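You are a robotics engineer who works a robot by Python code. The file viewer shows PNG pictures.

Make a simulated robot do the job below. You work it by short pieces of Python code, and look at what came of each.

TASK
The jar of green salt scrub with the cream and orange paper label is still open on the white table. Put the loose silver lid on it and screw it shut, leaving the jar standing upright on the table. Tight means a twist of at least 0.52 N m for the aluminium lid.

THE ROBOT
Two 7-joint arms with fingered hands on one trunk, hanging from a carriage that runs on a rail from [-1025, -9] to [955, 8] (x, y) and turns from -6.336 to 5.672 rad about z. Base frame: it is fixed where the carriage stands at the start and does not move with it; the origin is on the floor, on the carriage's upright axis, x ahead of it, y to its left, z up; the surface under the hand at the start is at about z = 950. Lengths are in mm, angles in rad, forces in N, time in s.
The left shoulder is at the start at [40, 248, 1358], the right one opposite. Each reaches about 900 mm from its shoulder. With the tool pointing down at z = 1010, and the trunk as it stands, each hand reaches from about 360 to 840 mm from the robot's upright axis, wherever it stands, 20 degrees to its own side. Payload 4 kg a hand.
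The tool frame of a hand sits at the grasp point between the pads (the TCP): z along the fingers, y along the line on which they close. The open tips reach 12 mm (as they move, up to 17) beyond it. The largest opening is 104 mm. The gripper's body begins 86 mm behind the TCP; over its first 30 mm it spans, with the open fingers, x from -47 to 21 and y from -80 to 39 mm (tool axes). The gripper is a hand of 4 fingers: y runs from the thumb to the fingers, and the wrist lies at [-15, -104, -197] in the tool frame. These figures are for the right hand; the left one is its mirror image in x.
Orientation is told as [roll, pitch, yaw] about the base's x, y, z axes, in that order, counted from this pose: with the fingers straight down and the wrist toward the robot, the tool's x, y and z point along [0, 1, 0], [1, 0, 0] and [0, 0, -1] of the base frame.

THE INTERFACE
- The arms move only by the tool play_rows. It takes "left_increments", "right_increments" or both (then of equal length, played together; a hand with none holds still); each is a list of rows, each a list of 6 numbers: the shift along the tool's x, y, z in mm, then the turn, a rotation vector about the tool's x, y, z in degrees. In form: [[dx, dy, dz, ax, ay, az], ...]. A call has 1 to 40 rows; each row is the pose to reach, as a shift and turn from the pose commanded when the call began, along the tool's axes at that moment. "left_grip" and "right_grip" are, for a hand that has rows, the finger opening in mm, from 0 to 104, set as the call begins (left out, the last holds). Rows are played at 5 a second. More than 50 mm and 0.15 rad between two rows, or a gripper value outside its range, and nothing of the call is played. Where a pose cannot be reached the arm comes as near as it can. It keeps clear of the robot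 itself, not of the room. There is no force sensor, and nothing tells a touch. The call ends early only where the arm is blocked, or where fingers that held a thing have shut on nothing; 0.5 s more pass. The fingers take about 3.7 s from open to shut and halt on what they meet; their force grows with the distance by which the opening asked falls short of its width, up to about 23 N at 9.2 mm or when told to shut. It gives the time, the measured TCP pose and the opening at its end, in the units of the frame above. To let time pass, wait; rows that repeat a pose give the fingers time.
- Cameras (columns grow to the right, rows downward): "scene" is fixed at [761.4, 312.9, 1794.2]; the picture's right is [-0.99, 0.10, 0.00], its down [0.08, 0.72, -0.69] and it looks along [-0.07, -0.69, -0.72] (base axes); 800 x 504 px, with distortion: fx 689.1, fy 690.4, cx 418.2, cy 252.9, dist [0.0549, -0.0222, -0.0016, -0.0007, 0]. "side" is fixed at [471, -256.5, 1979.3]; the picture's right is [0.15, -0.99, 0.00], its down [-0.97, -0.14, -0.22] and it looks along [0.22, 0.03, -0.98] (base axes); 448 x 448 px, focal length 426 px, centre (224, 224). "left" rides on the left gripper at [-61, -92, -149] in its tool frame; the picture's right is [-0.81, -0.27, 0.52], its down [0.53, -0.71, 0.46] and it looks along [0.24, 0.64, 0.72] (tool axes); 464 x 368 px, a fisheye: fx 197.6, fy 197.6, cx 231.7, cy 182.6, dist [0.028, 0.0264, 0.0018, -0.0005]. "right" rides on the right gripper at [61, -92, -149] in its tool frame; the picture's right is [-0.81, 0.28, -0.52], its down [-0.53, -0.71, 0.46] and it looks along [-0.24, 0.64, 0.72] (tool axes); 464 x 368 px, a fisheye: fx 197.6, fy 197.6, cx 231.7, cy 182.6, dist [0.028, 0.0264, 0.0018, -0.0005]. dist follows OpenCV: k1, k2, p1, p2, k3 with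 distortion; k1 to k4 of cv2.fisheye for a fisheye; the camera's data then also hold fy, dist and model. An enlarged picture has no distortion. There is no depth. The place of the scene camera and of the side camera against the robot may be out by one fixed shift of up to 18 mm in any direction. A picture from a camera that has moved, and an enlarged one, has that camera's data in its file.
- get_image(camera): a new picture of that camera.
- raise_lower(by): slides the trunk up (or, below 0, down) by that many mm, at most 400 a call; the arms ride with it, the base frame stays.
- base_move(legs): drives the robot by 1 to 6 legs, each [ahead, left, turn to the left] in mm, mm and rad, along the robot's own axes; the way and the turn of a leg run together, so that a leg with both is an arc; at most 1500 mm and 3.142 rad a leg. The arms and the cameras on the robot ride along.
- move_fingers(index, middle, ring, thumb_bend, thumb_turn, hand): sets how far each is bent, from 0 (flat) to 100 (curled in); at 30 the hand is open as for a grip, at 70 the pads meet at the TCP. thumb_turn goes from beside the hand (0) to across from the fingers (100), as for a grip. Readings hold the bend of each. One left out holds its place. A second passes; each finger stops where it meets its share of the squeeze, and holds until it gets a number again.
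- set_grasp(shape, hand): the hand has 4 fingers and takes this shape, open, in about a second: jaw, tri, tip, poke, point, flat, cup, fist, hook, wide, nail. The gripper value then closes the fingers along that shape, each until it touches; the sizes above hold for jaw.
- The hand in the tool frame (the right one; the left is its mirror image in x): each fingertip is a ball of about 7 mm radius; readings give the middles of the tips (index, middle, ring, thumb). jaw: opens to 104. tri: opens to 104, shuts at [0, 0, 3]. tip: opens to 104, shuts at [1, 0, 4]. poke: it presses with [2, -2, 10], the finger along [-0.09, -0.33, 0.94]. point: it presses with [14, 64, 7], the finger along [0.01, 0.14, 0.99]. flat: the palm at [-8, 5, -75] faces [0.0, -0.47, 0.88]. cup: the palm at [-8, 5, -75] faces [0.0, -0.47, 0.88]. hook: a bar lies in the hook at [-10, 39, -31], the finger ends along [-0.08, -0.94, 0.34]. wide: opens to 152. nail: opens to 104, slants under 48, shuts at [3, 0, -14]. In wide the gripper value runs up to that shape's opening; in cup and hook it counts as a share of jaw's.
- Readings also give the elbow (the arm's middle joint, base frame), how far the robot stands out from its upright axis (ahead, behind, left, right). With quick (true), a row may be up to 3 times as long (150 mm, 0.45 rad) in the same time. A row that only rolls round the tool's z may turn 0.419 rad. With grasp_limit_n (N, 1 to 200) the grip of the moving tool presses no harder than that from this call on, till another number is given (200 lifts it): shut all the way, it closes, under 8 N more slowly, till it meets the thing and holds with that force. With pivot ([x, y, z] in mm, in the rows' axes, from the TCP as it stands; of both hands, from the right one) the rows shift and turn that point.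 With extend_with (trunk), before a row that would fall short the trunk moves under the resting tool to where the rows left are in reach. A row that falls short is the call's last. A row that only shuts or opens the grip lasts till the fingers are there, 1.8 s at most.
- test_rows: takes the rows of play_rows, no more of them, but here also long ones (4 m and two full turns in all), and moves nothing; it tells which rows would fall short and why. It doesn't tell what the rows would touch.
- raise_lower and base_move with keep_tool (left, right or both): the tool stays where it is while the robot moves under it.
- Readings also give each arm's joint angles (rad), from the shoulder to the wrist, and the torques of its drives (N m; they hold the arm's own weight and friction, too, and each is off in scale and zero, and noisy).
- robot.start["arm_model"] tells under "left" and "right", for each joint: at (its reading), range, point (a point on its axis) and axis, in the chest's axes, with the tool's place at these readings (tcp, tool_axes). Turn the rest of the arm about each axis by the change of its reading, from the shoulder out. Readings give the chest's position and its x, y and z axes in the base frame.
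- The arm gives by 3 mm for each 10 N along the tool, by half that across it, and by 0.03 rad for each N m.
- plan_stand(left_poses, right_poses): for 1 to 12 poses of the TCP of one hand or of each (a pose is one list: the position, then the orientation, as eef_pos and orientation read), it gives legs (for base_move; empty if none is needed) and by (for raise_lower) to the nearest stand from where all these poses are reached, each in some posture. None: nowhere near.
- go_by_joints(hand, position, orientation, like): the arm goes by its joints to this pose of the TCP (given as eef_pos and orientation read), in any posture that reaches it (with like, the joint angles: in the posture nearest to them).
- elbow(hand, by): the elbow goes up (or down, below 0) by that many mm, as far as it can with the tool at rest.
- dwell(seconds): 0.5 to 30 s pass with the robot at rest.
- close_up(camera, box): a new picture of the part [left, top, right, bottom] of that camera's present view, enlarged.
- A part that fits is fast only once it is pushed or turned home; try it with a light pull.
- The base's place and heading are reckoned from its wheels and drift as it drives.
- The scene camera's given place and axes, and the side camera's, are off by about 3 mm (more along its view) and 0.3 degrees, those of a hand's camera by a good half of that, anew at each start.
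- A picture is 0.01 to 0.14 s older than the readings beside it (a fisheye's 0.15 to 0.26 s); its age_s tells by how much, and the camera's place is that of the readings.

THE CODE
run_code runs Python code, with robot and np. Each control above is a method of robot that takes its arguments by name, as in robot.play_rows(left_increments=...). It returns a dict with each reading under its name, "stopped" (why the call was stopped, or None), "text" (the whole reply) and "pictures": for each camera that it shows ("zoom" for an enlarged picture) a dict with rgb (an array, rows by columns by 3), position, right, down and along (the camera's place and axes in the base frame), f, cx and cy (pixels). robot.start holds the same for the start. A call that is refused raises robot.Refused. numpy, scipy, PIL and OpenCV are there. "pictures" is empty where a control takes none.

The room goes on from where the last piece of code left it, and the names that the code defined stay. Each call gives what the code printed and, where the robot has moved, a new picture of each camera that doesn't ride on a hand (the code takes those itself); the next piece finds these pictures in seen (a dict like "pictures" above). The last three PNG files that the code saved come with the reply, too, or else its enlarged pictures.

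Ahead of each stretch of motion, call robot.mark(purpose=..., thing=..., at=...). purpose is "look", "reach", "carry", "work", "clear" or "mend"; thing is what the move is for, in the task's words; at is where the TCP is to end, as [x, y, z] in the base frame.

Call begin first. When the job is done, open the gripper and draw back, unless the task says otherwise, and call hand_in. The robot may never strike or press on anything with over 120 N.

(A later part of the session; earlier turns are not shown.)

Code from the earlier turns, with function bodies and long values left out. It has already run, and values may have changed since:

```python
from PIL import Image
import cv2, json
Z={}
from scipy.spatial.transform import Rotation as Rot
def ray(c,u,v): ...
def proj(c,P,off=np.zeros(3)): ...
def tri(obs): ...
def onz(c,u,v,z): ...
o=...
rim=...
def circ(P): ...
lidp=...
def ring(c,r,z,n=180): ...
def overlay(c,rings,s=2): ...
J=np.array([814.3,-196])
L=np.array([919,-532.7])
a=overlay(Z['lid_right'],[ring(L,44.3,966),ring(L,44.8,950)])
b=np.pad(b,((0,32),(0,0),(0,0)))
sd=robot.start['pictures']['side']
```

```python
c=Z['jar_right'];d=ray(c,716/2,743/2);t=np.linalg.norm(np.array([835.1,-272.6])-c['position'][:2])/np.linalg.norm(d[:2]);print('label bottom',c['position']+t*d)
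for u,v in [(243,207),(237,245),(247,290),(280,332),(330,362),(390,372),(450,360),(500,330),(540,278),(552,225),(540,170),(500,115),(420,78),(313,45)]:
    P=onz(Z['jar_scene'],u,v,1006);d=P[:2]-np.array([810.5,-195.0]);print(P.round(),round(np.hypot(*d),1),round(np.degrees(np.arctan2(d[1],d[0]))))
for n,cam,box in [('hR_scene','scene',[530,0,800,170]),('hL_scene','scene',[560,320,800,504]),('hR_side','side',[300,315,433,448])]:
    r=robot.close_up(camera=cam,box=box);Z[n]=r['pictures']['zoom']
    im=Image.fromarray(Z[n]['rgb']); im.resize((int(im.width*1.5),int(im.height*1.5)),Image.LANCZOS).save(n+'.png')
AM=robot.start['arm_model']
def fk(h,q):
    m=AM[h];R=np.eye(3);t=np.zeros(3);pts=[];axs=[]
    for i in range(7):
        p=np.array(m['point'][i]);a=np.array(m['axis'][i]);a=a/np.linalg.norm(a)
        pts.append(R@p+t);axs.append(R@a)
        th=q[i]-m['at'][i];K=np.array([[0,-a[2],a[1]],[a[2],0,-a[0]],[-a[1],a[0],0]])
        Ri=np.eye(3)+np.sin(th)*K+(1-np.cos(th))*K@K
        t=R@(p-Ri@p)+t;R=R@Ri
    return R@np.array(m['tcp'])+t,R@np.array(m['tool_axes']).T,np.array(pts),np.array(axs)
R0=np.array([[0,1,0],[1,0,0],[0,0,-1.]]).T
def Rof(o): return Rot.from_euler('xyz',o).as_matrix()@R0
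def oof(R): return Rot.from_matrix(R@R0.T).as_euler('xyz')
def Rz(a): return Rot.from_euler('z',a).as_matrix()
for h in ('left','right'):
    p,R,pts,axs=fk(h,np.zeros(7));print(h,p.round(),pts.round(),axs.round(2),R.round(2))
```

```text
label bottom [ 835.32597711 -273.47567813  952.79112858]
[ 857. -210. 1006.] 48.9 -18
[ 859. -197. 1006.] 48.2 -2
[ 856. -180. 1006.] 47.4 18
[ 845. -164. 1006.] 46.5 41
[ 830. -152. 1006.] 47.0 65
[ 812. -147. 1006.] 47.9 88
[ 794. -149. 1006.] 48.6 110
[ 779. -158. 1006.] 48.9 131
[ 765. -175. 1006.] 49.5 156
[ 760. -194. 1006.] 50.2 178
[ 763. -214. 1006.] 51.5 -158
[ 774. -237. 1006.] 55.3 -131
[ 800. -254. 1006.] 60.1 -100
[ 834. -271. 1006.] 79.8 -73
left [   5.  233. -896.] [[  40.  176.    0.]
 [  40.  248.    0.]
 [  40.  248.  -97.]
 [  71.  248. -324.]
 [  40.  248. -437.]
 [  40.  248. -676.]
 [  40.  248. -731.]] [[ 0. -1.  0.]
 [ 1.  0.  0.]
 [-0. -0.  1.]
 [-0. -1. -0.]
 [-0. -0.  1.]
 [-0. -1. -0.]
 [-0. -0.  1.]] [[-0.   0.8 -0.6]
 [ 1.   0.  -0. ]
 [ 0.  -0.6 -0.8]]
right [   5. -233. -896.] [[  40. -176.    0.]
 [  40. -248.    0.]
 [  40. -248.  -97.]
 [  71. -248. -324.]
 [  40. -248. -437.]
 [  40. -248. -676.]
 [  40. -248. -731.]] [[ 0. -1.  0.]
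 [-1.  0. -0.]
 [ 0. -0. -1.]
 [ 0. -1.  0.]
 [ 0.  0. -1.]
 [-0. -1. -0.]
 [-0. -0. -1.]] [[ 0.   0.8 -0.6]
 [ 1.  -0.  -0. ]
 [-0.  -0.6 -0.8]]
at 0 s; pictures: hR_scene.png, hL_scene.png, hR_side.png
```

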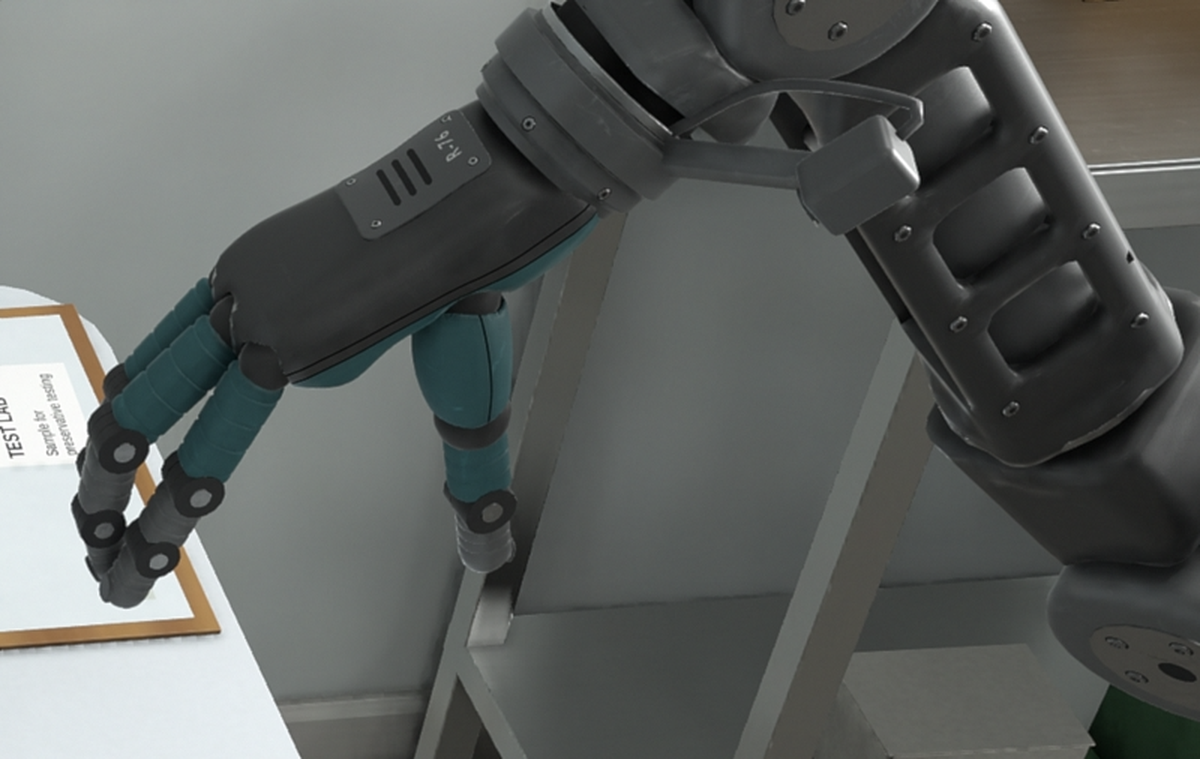

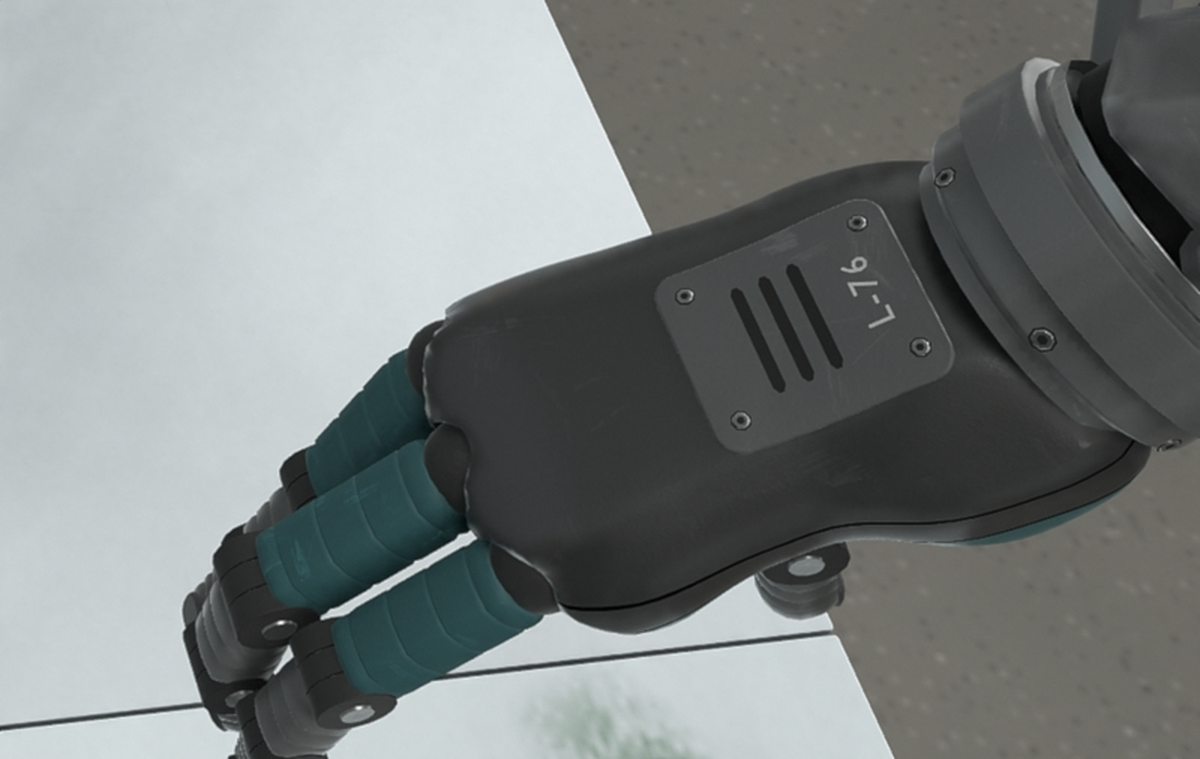

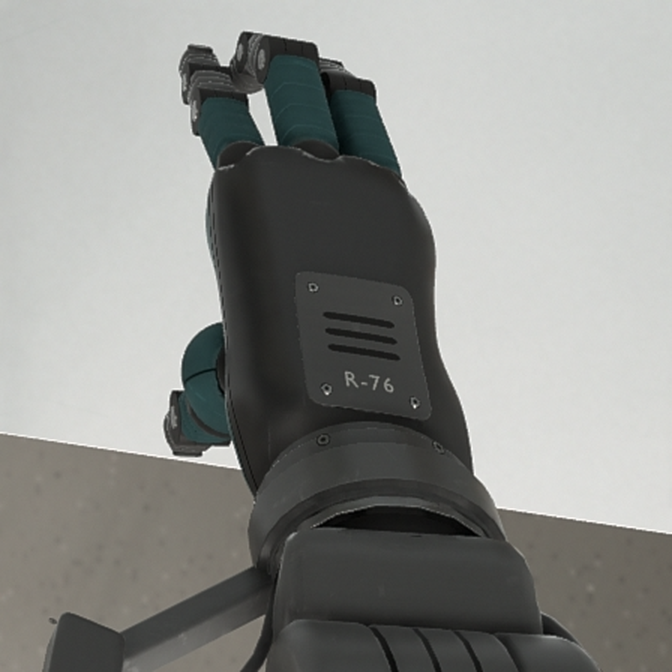

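```python
def RA(a,th):
    return Rot.from_rotvec(np.array(a,float)*th).as_matrix()
WT={'right':np.array([-15,-104,-197.]),'left':np.array([15,-104,-197.])}
Z0={h:fk(h,np.zeros(7)) for h in('left','right')}
LIM=np.array(AM['left']['range'])
def ik_all(h,p,R,psis=np.radians(np.arange(0,360,5))):
    # chest frame; analytic SRS
    s=1 if h=='left' else -1
    S=np.array([40,248.3*s,0]);W=p+R@WT[h];d=W-S;D=np.linalg.norm(d)
    u=np.array([31,0,-324.]);f0=np.array([-31,0,-352.])
    lu,lf=np.linalg.norm(u),np.linalg.norm(f0)
    cs=(D*D-lu*lu-lf*lf)/(2*lu*lf)
    if abs(cs)>1: return np.zeros((0,7))
    q4=np.arccos(cs)+np.arctan2(31,324)+np.arctan2(31,352)
    R4=RA([0,-1,0],q4);w0=u+R4@f0
    Rb=Rot.align_vectors([d],[w0])[0].as_matrix()
    Rs=Rot.from_rotvec(np.outer(psis,d/D)).as_matrix()@Rb
    e=Rot.from_matrix(Rs).as_euler('YXZ')
    Rw=np.transpose(Rs@R4,(0,2,1))@R@Z0[h][1].T
    w=Rot.from_matrix(Rw).as_euler('ZYZ')
    out=[]
    wrap=lambda a:(a+np.pi)%(2*np.pi)-np.pi
    for ee in (e,np.c_[e[:,0]+np.pi,np.pi-e[:,1],e[:,2]+np.pi]):
      for ww in (w,np.c_[w[:,0]+np.pi,-w[:,1],w[:,2]+np.pi]):
        out.append(wrap(np.c_[-ee[:,0],s*ee[:,1],s*ee[:,2],np.full(len(e),q4),s*ww[:,0],-ww[:,1],s*ww[:,2]]))
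    return np.vstack(out)
def marg(Q): return np.minimum(Q-LIM[:,0],LIM[:,1]-Q).min(-1)
def tochest(st,p,R):
    x,hd,z=st;Rc=Rz(hd);return Rc.T@(np.array(p)-[x,x*0.0086,z]),Rc.T@R
for h in('left','right'):
    p,R,_,_=fk(h,AM[h]['at']);Q=ik_all(h,p,R);i=np.abs(Q-AM[h]['at']).sum(1).argmin();print(Q[i].round(2),AM[h]['at'],(fk(h,Q[i])[0]-p).round(1))
def Rleft(az,tilt):
    # hand comes from azimuth az (deg, seen from the jar), index on top
    a=np.radians(az);t=np.radians(tilt)
    z=np.array([-np.cos(a)*np.cos(t),-np.sin(a)*np.cos(t),-np.sin(t)]);y=np.array([np.sin(a),-np.cos(a),0]);return np.c_[np.cross(y,z),y,z]
print(Rleft(100,15).round(2))
import warnings;warnings.filterwarnings('ignore')
yaws=np.arange(-180,181,20)
print(yaws)
for st in [(200,-.35,1358),(280,-.35,1358),(280,-.35,1458),(350,-.4,1458),(350,-.4,1530),(280,-.1,1458)]:
    print('stand',st)
    for sg in (-1,1):
        row=[]
        for y in yaws:
            Q=ik_all('right',*tochest(st,[814,-196,1032],Rof([0,0,np.radians(y)])));Q=Q[Q[:,5]*sg>0]
            row.append(marg(Q).max() if len(Q) else -9)
        print(sg,np.round(row,1))
    Q=ik_all('left',*tochest(st,[814,-196,992],Rleft(100,15)));print(' left',marg(Q).max() if len(Q) else None, Q[marg(Q).argmax()].round(2) if len(Q) else '')
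    Q=ik_all('right',*tochest(st,[920,-533,965],Rof([0,0,0])));print(' lid',marg(Q).max() if len(Q) else None, Q[marg(Q).argmax()].round(2) if len(Q) else '')
```

```text
[ 1.04  0.31 -0.75  1.93  0.53 -1.98  0.89] [1.01892, 0.28449, -0.72414, 1.93382, 0.50004, -1.99404, 0.86568] [ 0.3  0.6 -0.8]
[ 0.05  0.81  0.57  2.18  0.97 -1.78  0.12] [0.03473, 0.83514, 0.57037, 2.18219, 0.98995, -1.76051, 0.13177] [-0.1 -0.1 -1. ]
[[-0.04  0.98  0.17]
 [ 0.25  0.17 -0.95]
 [-0.97  0.   -0.26]]
[-180 -160 -140 -120 -100  -80  -60  -40  -20    0   20   40   60   80  100  120  140  160  180]
stand (200, -0.35, 1358)
-1 [-9.  -9.  -9.  -9.  -9.   0.2  0.4  0.5  0.6  0.7  0.7  0.7  0.6  0.4 -9.  -9.  -9.  -9.  -9. ]
1 [-9.  -9.  -9.  -9.  -9.   0.2  0.4  0.5  0.6  0.7  0.3  0.4  0.6  0.4 -9.  -9.  -9.  -9.  -9. ]
 left 0.6962366493013303 [ 0.3   0.29 -0.65  1.47 -0.39 -0.27  2.24]
 lid None 
stand (280, -0.35, 1358)
-1 [-9.  -9.   0.   0.2  0.3  0.4  0.5  0.6  0.8  0.8  0.9  0.9  0.9  0.8  0.6  0.4 -9.  -9.  -9. ]
1 [-9.  -9.   0.   0.2  0.3  0.4  0.5  0.6  0.6  0.6  0.6  0.3  0.6  0.8  0.6  0.4 -9.  -9.  -9. ]
 left 0.6680191382960676 [ 0.09  0.27 -0.63  1.7  -0.52 -0.35  2.22]
 lid None 
stand (280, -0.35, 1458)
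-1 [-9.  -9.  -9.   0.   0.2  0.4  0.5  0.6  0.7  0.8  0.9  0.9  0.8  0.7  0.5 -9.  -9.  -9.  -9. ]
1 [-9.  -9.  -9.   0.   0.2  0.4  0.5  0.5  0.4  0.5  0.6  0.4  0.7  0.7  0.5 -9.  -9.  -9.  -9. ]
 left 0.8483738258444871 [ 0.55  0.46 -1.39  1.36  2.01  0.64  0.31]
 lid None 
stand (350, -0.4, 1458)
-1 [ 0.2 -0.   0.   0.1  0.3  0.4  0.5  0.6  0.8  0.8  0.8  0.9  0.9  0.8  0.7  0.6  0.4  0.3  0.2]
1 [0.2 0.2 0.2 0.3 0.3 0.4 0.5 0.5 0.4 0.3 0.5 0.4 0.7 0.8 0.7 0.6 0.4 0.3 0.2]
 left 0.8930185109237865 [ 0.31  0.49 -1.23  1.54  1.96  0.7   0.14]
 lid 0.29900582760547456 [ 0.94  0.12 -0.04  0.33  0.55 -0.75 -0.76]
stand (350, -0.4, 1530)
-1 [-9.  -9.   0.   0.2  0.3  0.4  0.5  0.6  0.8  0.9  0.9  0.9  0.8  0.7  0.6  0.4 -9.  -9.  -9. ]
1 [-9.  -9.   0.   0.2  0.3  0.4  0.5  0.4  0.3  0.2  0.3  0.4  0.7  0.7  0.6  0.4 -9.  -9.  -9. ]
 left 0.7945965725711508 [ 0.51  0.39 -1.59  1.23  1.91  0.87  0.51]
 lid None 
stand (280, -0.1, 1458)
-1 [0.2 0.  0.  0.1 0.3 0.4 0.5 0.6 0.8 0.7 0.8 0.9 1.  1.  0.9 0.7 0.5 0.4 0.2]
1 [0.3 0.3 0.3 0.4 0.4 0.5 0.5 0.5 0.4 0.3 0.4 0.3 0.7 1.  0.9 0.7 0.5 0.4 0.3]
 left 0.5887826883457303 [ 0.68  0.19 -1.55  1.12  1.93  0.52  0.43]
 lid 0.47503746063758445 [ 0.79  0.4  -0.05  0.51  0.7  -0.78 -0.62]
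at 0 s; pictures: none, as the robot has not moved
```

```python
def track(h,st,poses,sg=-1,maxstep=0.45):
    prev=None;hist=[]
    for p,R in poses:
        Q=ik_all(h,*tochest(st,p,R))
        if not len(Q): return None
        Q=Q[(Q[:,5]*sg>0)];m=np.minimum(marg(Q),np.abs(Q[:,5]));Q=Q[m>0];m=m[m>0]
        if not len(Q): return None
        if prev is None: sc=m;bp=None
        else:
            D=np.abs(Q[:,None]-prev[None]).max(-1);S=np.where(D<maxstep,sc[None]-0.001*D,-9);bp=S.argmax(1);sc=np.minimum(S.max(1),m)
        hist.append((Q,bp));prev=Q
    i=sc.argmax();best=sc[i];path=[]
    for Q,bp in hist[::-1]:
        path.append(Q[i]); 
        if bp is not None:i=bp[i]
    return best,np.array(path[::-1])
for z in (1358,1430,1500):
  for x in (260,300,340,380):
    st=(x,0,z);o=[]
    for y0,y1 in [(170,-130),(160,-110),(150,-60),(120,-60),(200,-100)]:
        r=track('right',st,[([814,-196,1032],Rof([0,0,np.radians(y)])) for y in np.arange(y0,y1-1,-10)])
        o.append(round(r[0],2) if r else None)
    Q=ik_all('right',*tochest(st,[920,-533,965],Rof([0,0,0])))
    ll=[]
    for az in (80,100,120):
        r=track('left',st,[([814,-196,992],Rleft(az,15))]);ll.append(round(r[0],2) if r else None)
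    print(st,o,'lid',marg(Q).max().round(2) if len(Q) else None,'left',ll)
print(robot.plan_stand(left_poses=[[814,-196,992]+list(oof(Rleft(100,15)))],right_poses=[[920,-533,965,0,0,0]]+[[814,-196,1032,0,0,y] for y in (2.6,1.5,0,-1.2)])['text'])
```

```text
(260, 0, 1358) [np.float64(0.04), np.float64(0.17), np.float64(0.42), np.float64(0.46), np.float64(0.13)] lid 0.92 left [np.float64(0.42), np.float64(0.42), np.float64(0.32)]
(300, 0, 1358) [None, np.float64(0.08), np.float64(0.42), np.float64(0.42), np.float64(0.15)] lid 1.14 left [np.float64(0.46), np.float64(0.38), np.float64(0.36)]
(340, 0, 1358) [None, None, np.float64(0.29), np.float64(0.29), np.float64(0.06)] lid 1.16 left [np.float64(0.47), np.float64(0.42), np.float64(0.37)]
(380, 0, 1358) [None, None, np.float64(0.16), np.float64(0.16), None] lid 1.01 left [np.float64(0.44), np.float64(0.46), np.float64(0.39)]
(260, 0, 1430) [np.float64(0.04), np.float64(0.17), np.float64(0.47), np.float64(0.49), np.float64(0.07)] lid 0.68 left [np.float64(0.43), np.float64(0.46), np.float64(0.29)]
(300, 0, 1430) [None, np.float64(0.08), np.float64(0.45), np.float64(0.45), np.float64(0.16)] lid 0.96 left [np.float64(0.47), np.float64(0.44), np.float64(0.29)]
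(340, 0, 1430) [None, None, np.float64(0.4), np.float64(0.4), np.float64(0.09)] lid 1.16 left [np.float64(0.49), np.float64(0.38), np.float64(0.3)]
(380, 0, 1430) [None, None, np.float64(0.28), np.float64(0.28), np.float64(0.01)] lid 1.16 left [np.float64(0.51), np.float64(0.34), np.float64(0.29)]
(260, 0, 1500) [np.float64(0.1), np.float64(0.23), np.float64(0.45), np.float64(0.55), np.float64(-9.0)] lid None left [None, np.float64(0.3), np.float64(0.21)]
(300, 0, 1500) [np.float64(0.0), np.float64(0.15), np.float64(0.52), np.float64(0.52), np.float64(0.13)] lid 0.65 left [np.float64(0.33), np.float64(0.4), np.float64(0.29)]
(340, 0, 1500) [None, np.float64(0.07), np.float64(0.47), np.float64(0.47), np.float64(0.13)] lid 0.92 left [np.float64(0.45), np.float64(0.45), np.float64(0.3)]
(380, 0, 1500) [np.float64(-9.0), np.float64(0.05), np.float64(0.38), np.float64(0.38), np.float64(0.09)] lid 1.11 left [np.float64(0.5), np.float64(0.43), np.float64(0.3)]
legs: [[370.6, 3.1, 0.0]]
by: 0.0
at 0 s; pictures: scene, side
```

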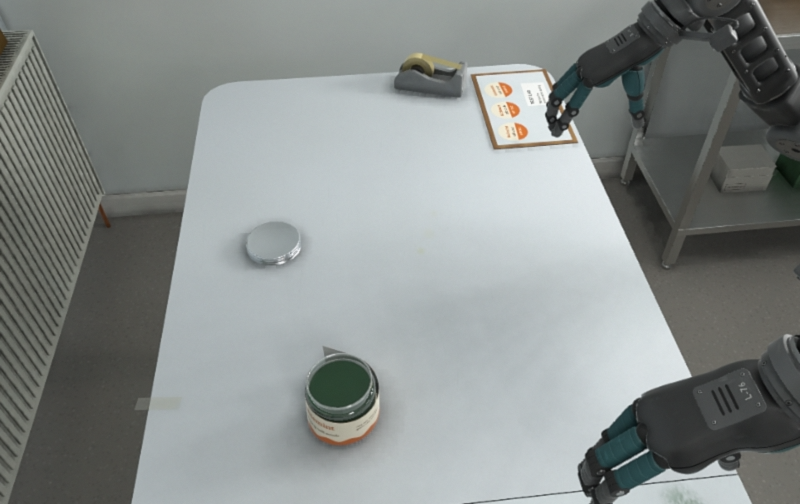

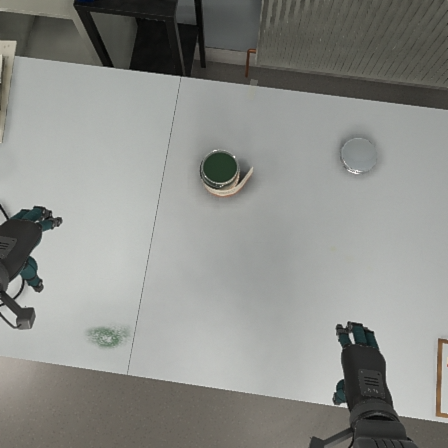

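```python
for z in (965,800,700,600,500,400,300):
    try:
        r=robot.plan_stand(right_poses=[[950,-400,z,0,0,0]]);print(z,r['text'].replace('\n',' '))
    except Exception as e: print(z,e)
```

```text
965 legs: [[366.8, 3.1, 0.0]] by: 0.0
800 legs: [[366.8, 3.1, 0.0]] by: -100.0
700 legs: [[366.8, 3.1, 0.0]] by: -200.0
600 legs: [[441.8, 3.7, 0.0]] by: -200.0
500 legs: [[589.9, 4.9, 0.0]] by: -200.0
400 legs: [[670.6, 5.6, 0.0]] by: -200.0
300 legs: None by: None
at 0 s; pictures: scene, side
```

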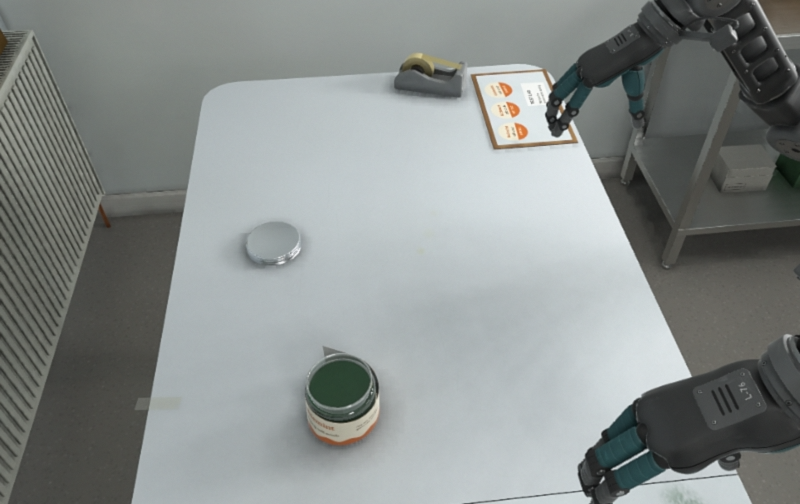

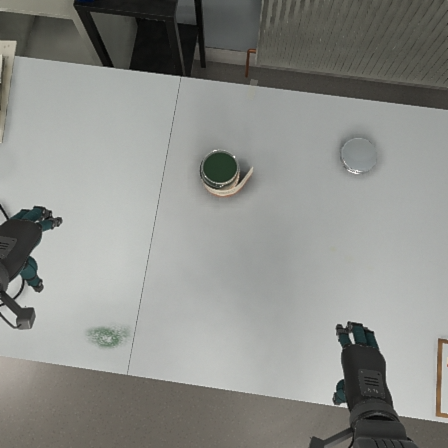

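```python
def fray(c,u,v):
    K=np.array([[c['f'],0,c['cx']],[0,c['f'],c['cy']],[0,0,1.]])
    x,y=cv2.fisheye.undistortPoints(np.array([[[u,v]]],float),K,c['dist'])[0,0]
    d=c['along']+x*c['right']+y*c['down'];return d/np.linalg.norm(d)
c=Z['left0']
for n,(u,v) in dict(beaker=(280,628),green=(228,662),glass=(270,725),bowl=(343,492),spat=(375,595),strip=(335,720),blender=(280,550)).items():
    d=fray(c,u/2,v/2);print(n,(c['position']+d*(951-c['position'][2])/d[2]).round())
r=robot.close_up(camera='left',box=[80,220,260,368]);Image.fromarray(r['pictures']['zoom']['rgb']).resize((928,928),Image.LANCZOS).save('lt.png')
```

```text
beaker [563. 637. 951.]
green [524. 835. 951.]
glass [398. 705. 951.]
bowl [750. 428. 951.]
spat [566. 397. 951.]
strip [400. 530. 951.]
blender [706. 616. 951.]
at 0 s; pictures: lt.png
```

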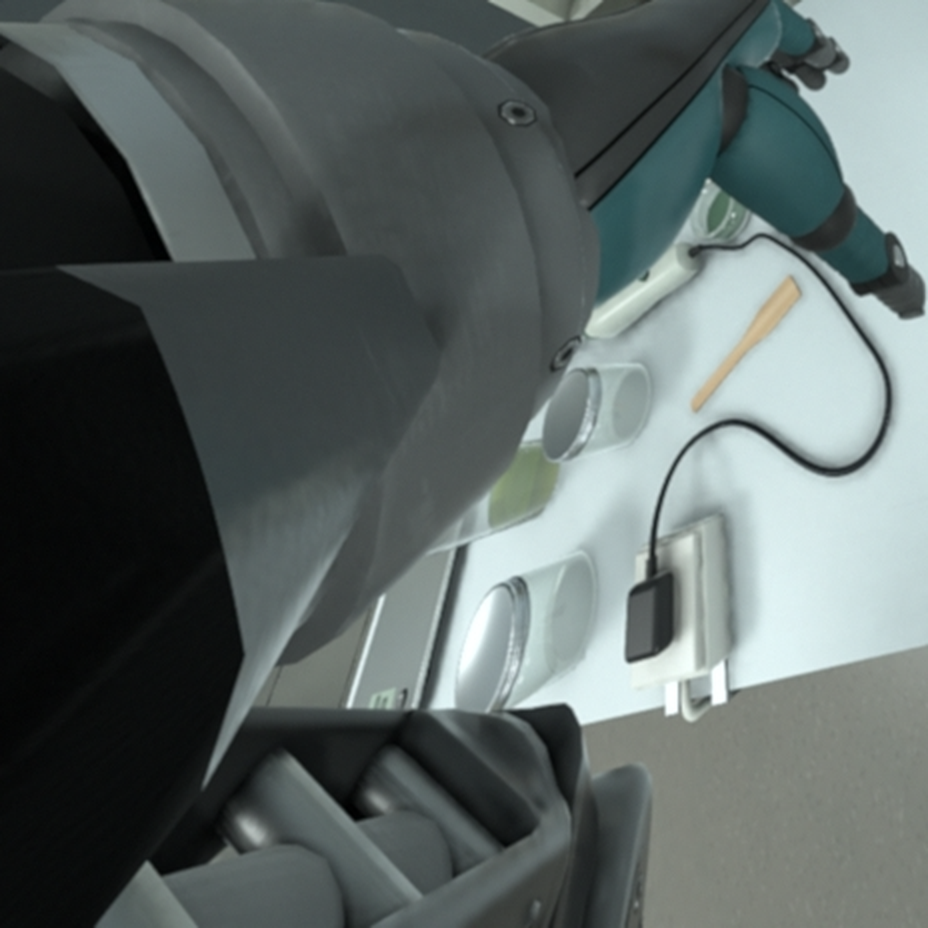

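```python
robot.mark(purpose='reach',thing='the loose silver lid',at=[695,-463,1206])
S=robot.base_move(legs=[[270,2,0]])
print(S['text'])
```

```text
t: 2.1
left_eef_pos: [803.8, 64.1, 1246.3]
left_orientation: [0.0, 0.0, -0.003]
left_grip_width: 103.6
left_shape: jaw
left_bend: [30.0, 30.0, 30.0, 30.0, 97.0]
left_fingertips: [[-6.3, 58.8, 2.4], [11.0, 58.7, 4.5], [27.6, 60.0, 1.2], [-0.9, -59.0, 2.5]]
left_joint angles: [1.019, 0.284, -0.724, 1.934, 0.501, -1.995, 0.866]
left_joint torques: [16.41, -1.29, 6.96, 2.83, -0.57, 0.66, 0.18]
left_elbow: [588.9, 323.7, 1211.2]
right_eef_pos: [693.3, -463.3, 1206.1]
right_orientation: [0.002, 0.001, -0.001]
right_grip_width: 103.9
right_shape: jaw
right_bend: [30.0, 30.0, 30.0, 30.0, 97.0]
right_fingertips: [[5.6, 58.3, 3.0], [-11.3, 58.3, 4.0], [-28.0, 59.0, -0.9], [0.3, -59.0, 2.4]]
right_joint angles: [0.035, 0.836, 0.571, 2.182, 0.99, -1.761, 0.133]
right_joint torques: [6.31, 12.03, 3.97, 4.09, -0.18, 0.64, -0.06]
right_elbow: [341.3, -497.9, 1155.0]
trunk travel left (down, up): [-560.0, 203.0]
robot x, y, heading: [271.6, 1.8, -0.002]
stands out: [611.0, 94.0, 393.0, 574.0]
chest position: [268.3, 1.9, 1358.1]
chest axes: [[1.0, -0.0014, 0.0001], [0.0014, 1.0, -0.0001], [-0.0001, 0.0001, 1.0]]
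at 2 s; pictures: scene, side
```

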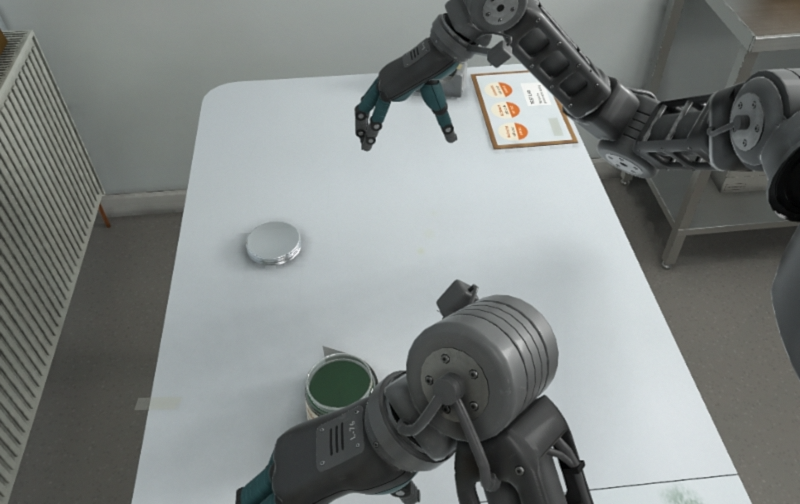

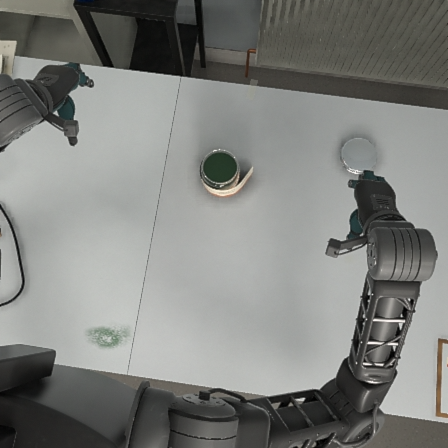

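```python
def zoom_at(cam,P,rad,name,s=2,save=True):
    c=robot.get_image(camera=cam)['pictures'][cam]
    pts=np.array(P,float)+rad*np.array([[1,0,0],[-1,0,0],[0,1,0],[0,-1,0],[0,0,1],[0,0,-1],[.7,.7,0],[-.7,.7,0],[.7,-.7,0],[-.7,-.7,0]])
    uv=proj(c,pts);H,W=c['rgb'].shape[:2]
    box=[int(max(0,uv[:,0].min())),int(max(0,uv[:,1].min())),int(min(W,uv[:,0].max()+1)),int(min(H,uv[:,1].max()+1))]
    z=robot.close_up(camera=cam,box=box)['pictures']['zoom'];Z[name]=z;Z[name+'_full']=c
    if save:
        im=Image.fromarray(z['rgb']);im.resize((int(im.width*s),int(im.height*s)),Image.LANCZOS).save(name+'.png')
    return z
zoom_at('right',[920,-533,960],62,'lid_r1');zoom_at('right',[814,-196,1000],75,'jar_r1');zoom_at('left',[814,-196,1000],75,'jar_l1');
```

```text
at 2 s; pictures: lid_r1.png, jar_r1.png, jar_l1.png
```

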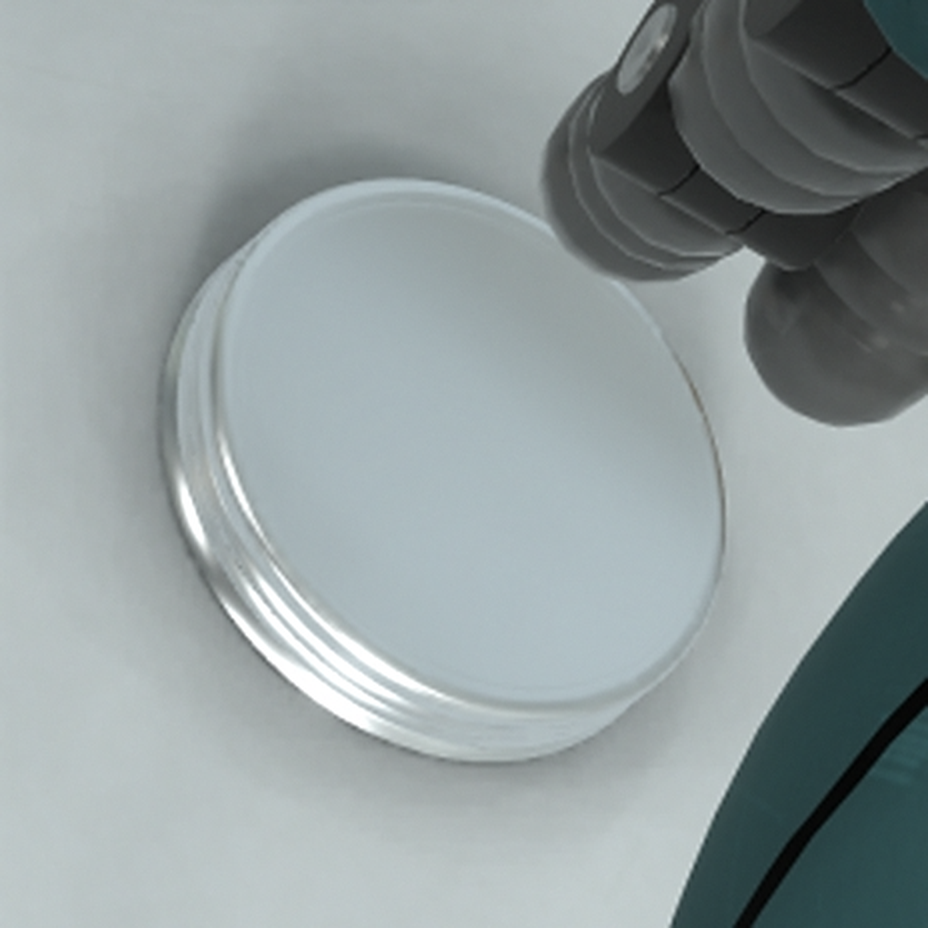

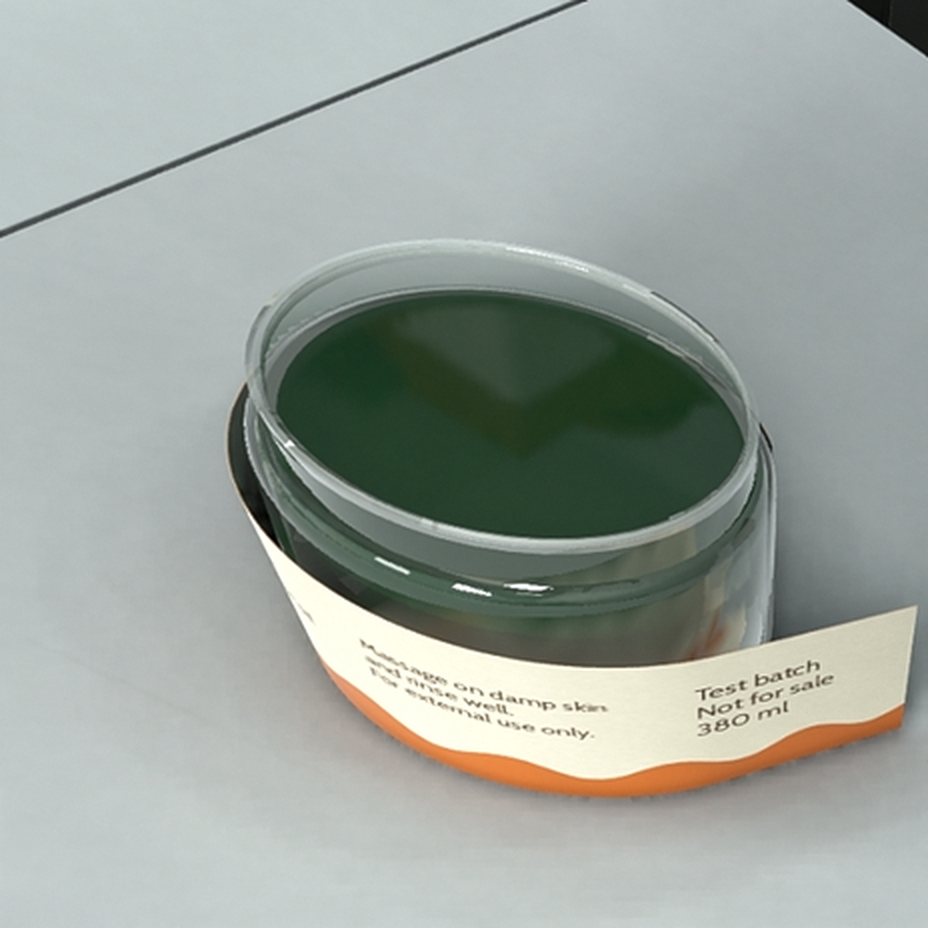

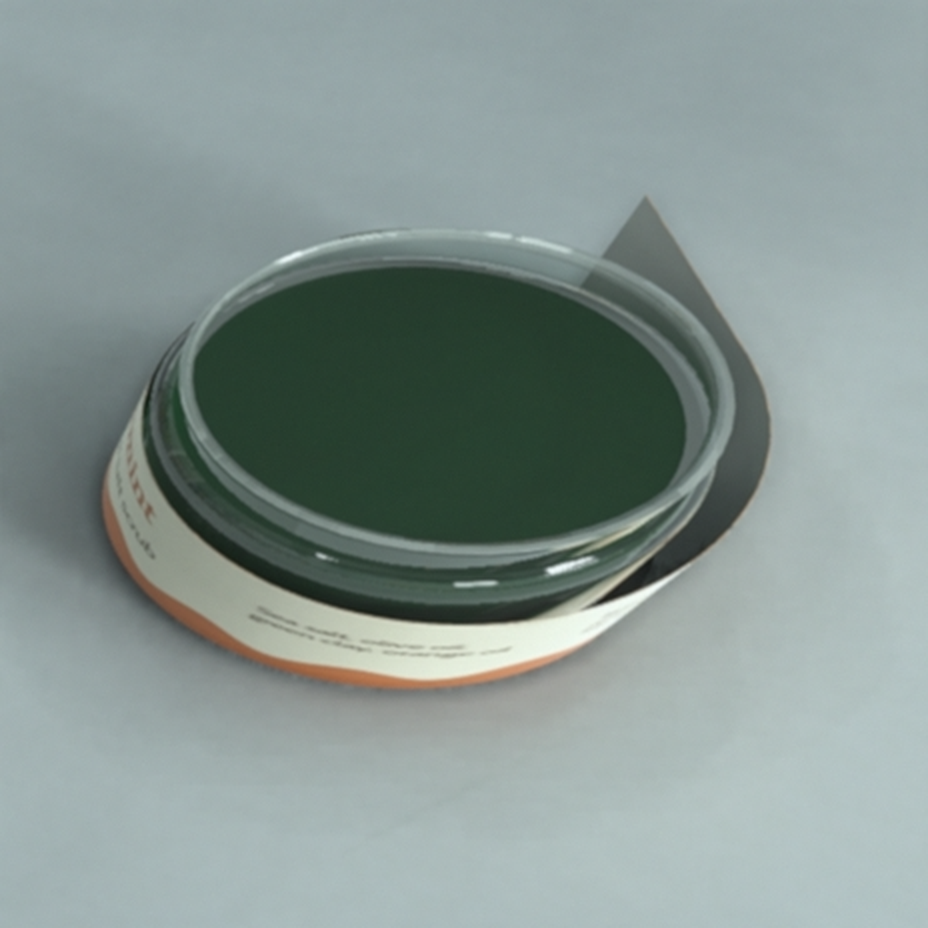

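```python
H=lambda pts:[(u/2,v/2) for u,v in pts]
rim['jar_r1']=H([(243,360),(272,294),(350,250),(440,238),(550,251),(660,292),(735,360),(761,440),(720,513),(650,543),(550,553),(430,535),(330,495),(265,430)])
rim['jar_l1']=H([(180,378),(205,312),(280,257),(360,234),(440,227),(540,238),(630,272),(705,335),(736,410),(700,485),(620,531),(480,557),(350,541),(250,494),(195,437)])
lidp['lid_r1']=H([(214,380),(235,275),(300,200),(395,178),(500,199),(660,330),(705,415),(727,520),(700,628),(640,693),(550,712),(440,692),(330,625),(245,510)])
lidb={'lid_r1':H([(161,420),(172,340),(200,283),(175,515),(210,595),(270,667),(350,725),(420,753),(490,762),(560,750),(610,724)]),
 'lid_right':H([(299,440),(307,403),(312,495),(350,560),(400,610),(460,647),(520,661),(565,654)])}
print('tip',tri([(Z['jar_r1'],917/2,605/2),(Z['jar_l1'],646/2,195/2)]))
for n in ('jar_r1','jar_l1'):
    for z in (1028,1032,1036): print(n,z,np.round(circ(np.array([onz(Z[n],u,v,z) for u,v in rim[n]])),1))
n='lid_r1'
for z in (963,967,971): print(n,z,np.round(circ(np.array([onz(Z[n],u,v,z) for u,v in lidp[n]])),1))
for n in lidb:
  for z in (948,951,954): print('bottom',n,z,np.round(circ(np.array([onz(Z[n],u,v,z) for u,v in lidb[n]])),1))
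CMD={h:(np.array(S[h+'_eef_pos'],float),Rof(S[h+'_orientation'])) for h in('left','right')}
def rows_of(h,poses,frm=None):
    p0,Rr=frm or CMD[h]
    return [list(map(float,np.r_[Rr.T@(np.array(p)-p0),np.degrees(Rot.from_matrix(Rr.T@R).as_rotvec())])) for p,R in poses]
def ease(n,a=0.25):
    t=(np.arange(n)+.5)/n;v=np.minimum(1,np.minimum(t,1-t)/a);return np.cumsum(v)/v.sum()
def bez(P,s):
    P=[np.array(p,float) for p in P]
    while len(P)>1:P=[(1-s)*a+s*b for a,b in zip(P[:-1],P[1:])]
    return P[0]
def slerp(Ra,Rb,s): return Ra@Rot.from_rotvec(Rot.from_matrix(Ra.T@Rb).as_rotvec()*s).as_matrix()
def path(P,Ra,Rb,n): return [(bez(P,s),slerp(Ra,Rb,s)) for s in ease(n)]
Ry=lambda y:Rof([0,0,np.radians(y)])
Jp=[814,-196,1032]
for y0 in (150,180,200):
    poses=[([920,-533,1020],Ry(0)),([920,-533,966],Ry(0)),([900,-480,1080],Ry(20)),([850,-330,1090],Ry(y0/2)),([814,-196,1070],Ry(y0))]+[(Jp,Ry(y)) for y in range(y0,-141,-20)]
    try: print(y0,robot.test_rows(right_increments=rows_of('right',poses))['text'])
    except Exception as e: print(y0,e)
```

```text
tip (array([ 835.9, -272.4, 1006.9]), array([0.3, 0.3]))
jar_r1 1028 [ 816.  -193.4   43.8    0.5]
jar_r1 1032 [ 813.4 -196.    43.3    0.5]
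jar_r1 1036 [ 810.8 -198.5   42.8    0.5]
jar_l1 1028 [ 813.5 -197.9   43.1    0.4]
jar_l1 1032 [ 812.4 -195.7   42.6    0.3]
jar_l1 1036 [ 811.3 -193.6   42.1    0.3]
lid_r1 963 [ 921.5 -532.3   44.6    0.3]
lid_r1 967 [ 918.3 -531.    44.2    0.3]
lid_r1 971 [ 915.  -529.6   43.7    0.3]
bottom lid_r1 948 [ 921.5 -532.4   46.2    0.2]
bottom lid_r1 951 [ 919.2 -531.5   45.8    0.2]
bottom lid_r1 954 [ 916.8 -530.5   45.5    0.2]
bottom lid_right 948 [ 923.4 -533.3   46.1    0.2]
bottom lid_right 951 [ 919.  -532.3   45.7    0.2]
bottom lid_right 954 [ 914.7 -531.4   45.4    0.2]
150 right hand would fall short: row 20 (row 20: joint 6, 7 at its end (1 is at the shoulder); short by 1.0 mm and 0.105 rad; another posture of the arm reaches the last pose; with extend_with the robot looks for a place from which the rows are in reach)
right fingertips at the last pose, as now bent (base frame): [[782.0, -244.0, 1028.0], [769.0, -234.0, 1027.0], [756.0, -223.0, 1031.0], [853.0, -151.0, 1029.0]]
180 right hand would fall short: row 5, 6, 7, 22 (row 5: joint 3, 7 at its end (1 is at the shoulder); short by 22.0 mm and 0.698 rad; another posture of the arm reaches the last pose; with extend_with the robot looks for a place from which the rows are in reach)
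right fingertips at the last pose, as now bent (base frame): [[774.0, -238.0, 1028.0], [763.0, -225.0, 1027.0], [752.0, -212.0, 1031.0], [860.0, -158.0, 1029.0]]
200 right hand would fall short: row 5, 6, 7, 8, 23 (row 5: joint 3, 7 at its end (1 is at the shoulder); short by 12.0 mm and 0.384 rad; another posture of the arm reaches the last pose; with extend_with the robot looks for a place from which the rows are in reach)
right fingertips at the last pose, as now bent (base frame): [[774.0, -238.0, 1028.0], [763.0, -225.0, 1027.0], [752.0, -212.0, 1031.0], [860.0, -158.0, 1029.0]]
at 2 s; pictures: scene, side
```

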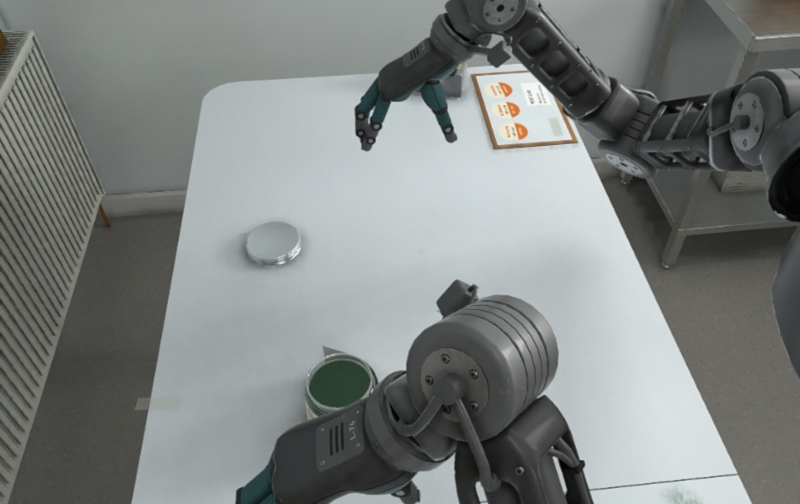

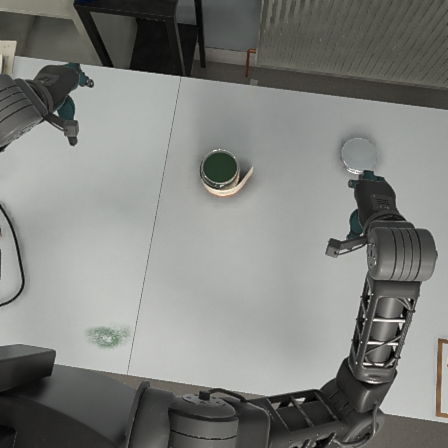

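```python
def wpts(h,S):
    p,R,pts,axs=fk(h,S[h+'_joint angles']);C=np.array(S['chest axes']).T;c=np.array(S['chest position'])
    return C@p+c,C@R,pts@C.T+c,axs@C.T
p,R,pts,axs=wpts('right',S)
z=zoom_at('side',pts[5],110,'wr',save=False)
def ringa(c,a,r,n=90):
    e=np.cross(a,[0.1,0.2,1]);e/=np.linalg.norm(e);f=np.cross(a,e);t=np.linspace(0,2*np.pi,n);return c+r*(np.outer(np.cos(t),e)+np.outer(np.sin(t),f))
Image.fromarray(overlay(z,[ringa(pts[5]+s*44*axs[5],axs[5],40) for s in(-1,1)])).save('wr.png')
J=np.array([813,-196.]);st=(268,0,1358)
for az in (70,85,100,115):
  for tilt in (16,):
    Rl=Rleft(az,tilt);g=np.r_[J,993];back=np.r_[np.cos(np.radians(az)),np.sin(np.radians(az)),0]
    pre=g+105*back+[0,0,22]
    poses=path([CMD['left'][0],pre+90*back+[0,0,50],pre],CMD['left'][1],Rl,20)+[(g,Rl)]
    t=robot.test_rows(left_increments=rows_of('left',poses))['text']
    print(az,tilt,np.degrees(Rot.from_matrix(CMD['left'][1].T@Rl).magnitude()).round(),t)
    Q=ik_all('left',*tochest(st,g,Rl),psis=np.radians(np.arange(0,360,12)));Q=Q[(Q[:,5]<0)&(marg(Q)>0.1)]
    for q in Q:
        _,_,pts,axs=fk('left',q);a=abs(axs[5][2]);print('   ',q.round(2),'elbow',(pts[3]+[268,0,1358]).round(),'low',round(pts[5][2]+1358-47*a-42*np.sqrt(1-a*a)))
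```

```text
70 16 76.0 every row is in reach
left fingertips at the last pose, as now bent (base frame): [[867.0, -221.0, 998.0], [869.0, -218.0, 981.0], [873.0, -210.0, 966.0], [757.0, -178.0, 992.0]]
    [ 0.41 -0.26 -0.31  1.03  1.23 -0.87 -0.06] elbow [ 460.  156. 1085.] low 977
    [ 0.46 -0.16 -0.48  1.03  1.39 -0.77 -0.03] elbow [ 472.  182. 1084.] low 976
    [ 0.51 -0.07 -0.65  1.03  1.56 -0.67 -0.01] elbow [ 488.  207. 1089.] low 976
    [ 0.59  0.01 -0.83  1.03  1.76 -0.57 -0.03] elbow [ 505.  228. 1099.] low 976
    [ 0.67  0.07 -1.01  1.03  1.99 -0.48 -0.09] elbow [ 523.  246. 1113.] low 977
    [ 0.77  0.12 -1.2   1.03  2.29 -0.4  -0.21] elbow [ 542.  259. 1131.] low 978
    [ 0.87  0.15 -1.39  1.03  2.68 -0.33 -0.43] elbow [ 561.  267. 1153.] low 974
    [ 1.09  0.15 -1.79  1.03 -2.65 -0.34 -1.04] elbow [ 593.  266. 1201.] low 971
    [ 1.19  0.11 -1.98  1.03 -2.27 -0.4  -1.26] elbow [ 606.  257. 1226.] low 974
    [ 1.29  0.06 -2.17  1.03 -1.98 -0.49 -1.38] elbow [ 615.  243. 1250.] low 977
    [ 1.37 -0.01 -2.35  1.03 -1.74 -0.58 -1.43] elbow [ 621.  224. 1272.] low 979
85 16 74.0 every row is in reach
left fingertips at the last pose, as now bent (base frame): [[871.0, -206.0, 998.0], [872.0, -203.0, 981.0], [874.0, -194.0, 966.0], [755.0, -194.0, 992.0]]
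    [ 0.24 -0.25 -0.39  1.26  1.03 -0.59  0.18] elbow [ 409.  157. 1062.] low 973
    [ 0.3  -0.14 -0.54  1.26  1.11 -0.49  0.29] elbow [ 427.  189. 1060.] low 971
    [ 0.37 -0.03 -0.7   1.26  1.17 -0.38  0.4 ] elbow [ 447.  218. 1065.] low 970
    [ 0.46  0.06 -0.87  1.26  1.22 -0.27  0.54] elbow [ 471.  244. 1076.] low 970
    [ 0.57  0.13 -1.05  1.26  1.2  -0.16  0.73] elbow [ 495.  265. 1092.] low 971
    [ 0.68  0.19 -1.23  1.26  0.79 -0.06  1.32] elbow [ 521.  280. 1113.] low 987
    [ 0.94  0.22 -1.62  1.26 -1.22 -0.19 -2.6 ] elbow [ 568.  290. 1166.] low 970
    [ 1.07  0.2  -1.81  1.26 -1.21 -0.3  -2.43] elbow [ 589.  285. 1196.] low 971
    [ 1.19  0.16 -2.    1.26 -1.16 -0.41 -2.31] elbow [ 605.  273. 1226.] low 973
    [ 1.3   0.1  -2.18  1.26 -1.09 -0.52 -2.19] elbow [ 617.  255. 1255.] low 975
    [ 1.4   0.02 -2.35  1.26 -1.01 -0.62 -2.08] elbow [ 625.  232. 1282.] low 978
100 16 75.0 every row is in reach
left fingertips at the last pose, as now bent (base frame): [[872.0, -191.0, 997.0], [872.0, -187.0, 981.0], [871.0, -179.0, 966.0], [756.0, -209.0, 992.0]]
    [ 0.11 -0.27 -0.47  1.37  0.56 -0.34  0.63] elbow [ 370.  148. 1054.] low 970
    [ 0.18 -0.15 -0.61  1.37  0.36 -0.28  1.01] elbow [ 391.  182. 1050.] low 976
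    [ 0.27 -0.05 -0.76  1.37  0.07 -0.25  1.49] elbow [ 416.  212. 1053.] low 987
    [ 0.37  0.05 -0.92  1.37 -0.25 -0.26  1.99] elbow [ 444.  239. 1062.] low 972
    [ 0.49  0.12 -1.09  1.37 -0.49 -0.31  2.41] elbow [ 474.  260. 1078.] low 970
    [ 0.62  0.17 -1.26  1.37 -0.62 -0.38  2.73] elbow [ 504.  275. 1099.] low 975
    [ 1.17  0.14 -2.    1.37 -0.65 -0.7  -2.76] elbow [ 602.  266. 1218.] low 971
    [ 1.29  0.07 -2.17  1.37 -0.59 -0.77 -2.6 ] elbow [ 615.  246. 1250.] low 970
    [ 1.39 -0.01 -2.33  1.37 -0.53 -0.84 -2.45] elbow [ 623.  221. 1280.] low 971
115 16 78.0 every row is in reach
left fingertips at the last pose, as now bent (base frame): [[868.0, -176.0, 997.0], [867.0, -172.0, 981.0], [865.0, -164.0, 966.0], [761.0, -223.0, 992.0]]
    [ 0.12 -0.21 -0.68  1.39 -0.8  -0.34  2.13] elbow [ 368.  162. 1050.] low 970
    [ 0.21 -0.11 -0.82  1.39 -0.84 -0.44  2.36] elbow [ 396.  191. 1049.] low 970
    [ 0.32 -0.02 -0.97  1.39 -0.84 -0.54  2.54] elbow [ 426.  216. 1056.] low 972
    [ 0.44  0.05 -1.13  1.39 -0.81 -0.63  2.7 ] elbow [ 459.  236. 1069.] low 974
    [ 0.57  0.1  -1.29  1.39 -0.76 -0.72  2.85] elbow [ 491.  250. 1088.] low 977
    [ 1.12  0.06 -1.98  1.39 -0.44 -1.01 -2.89] elbow [ 595.  239. 1204.] low 972
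    [ 1.24 -0.01 -2.14  1.39 -0.35 -1.06 -2.75] elbow [ 609.  220. 1237.] low 971
    [ 1.35 -0.09 -2.29  1.39 -0.25 -1.1  -2.61] elbow [ 617.  196. 1268.] low 970
    [ 1.45 -0.19 -2.44  1.39 -0.14 -1.13 -2.47] elbow [ 618.  168. 1297.] low 971
at 2 s; pictures: scene, side, wr.png
```

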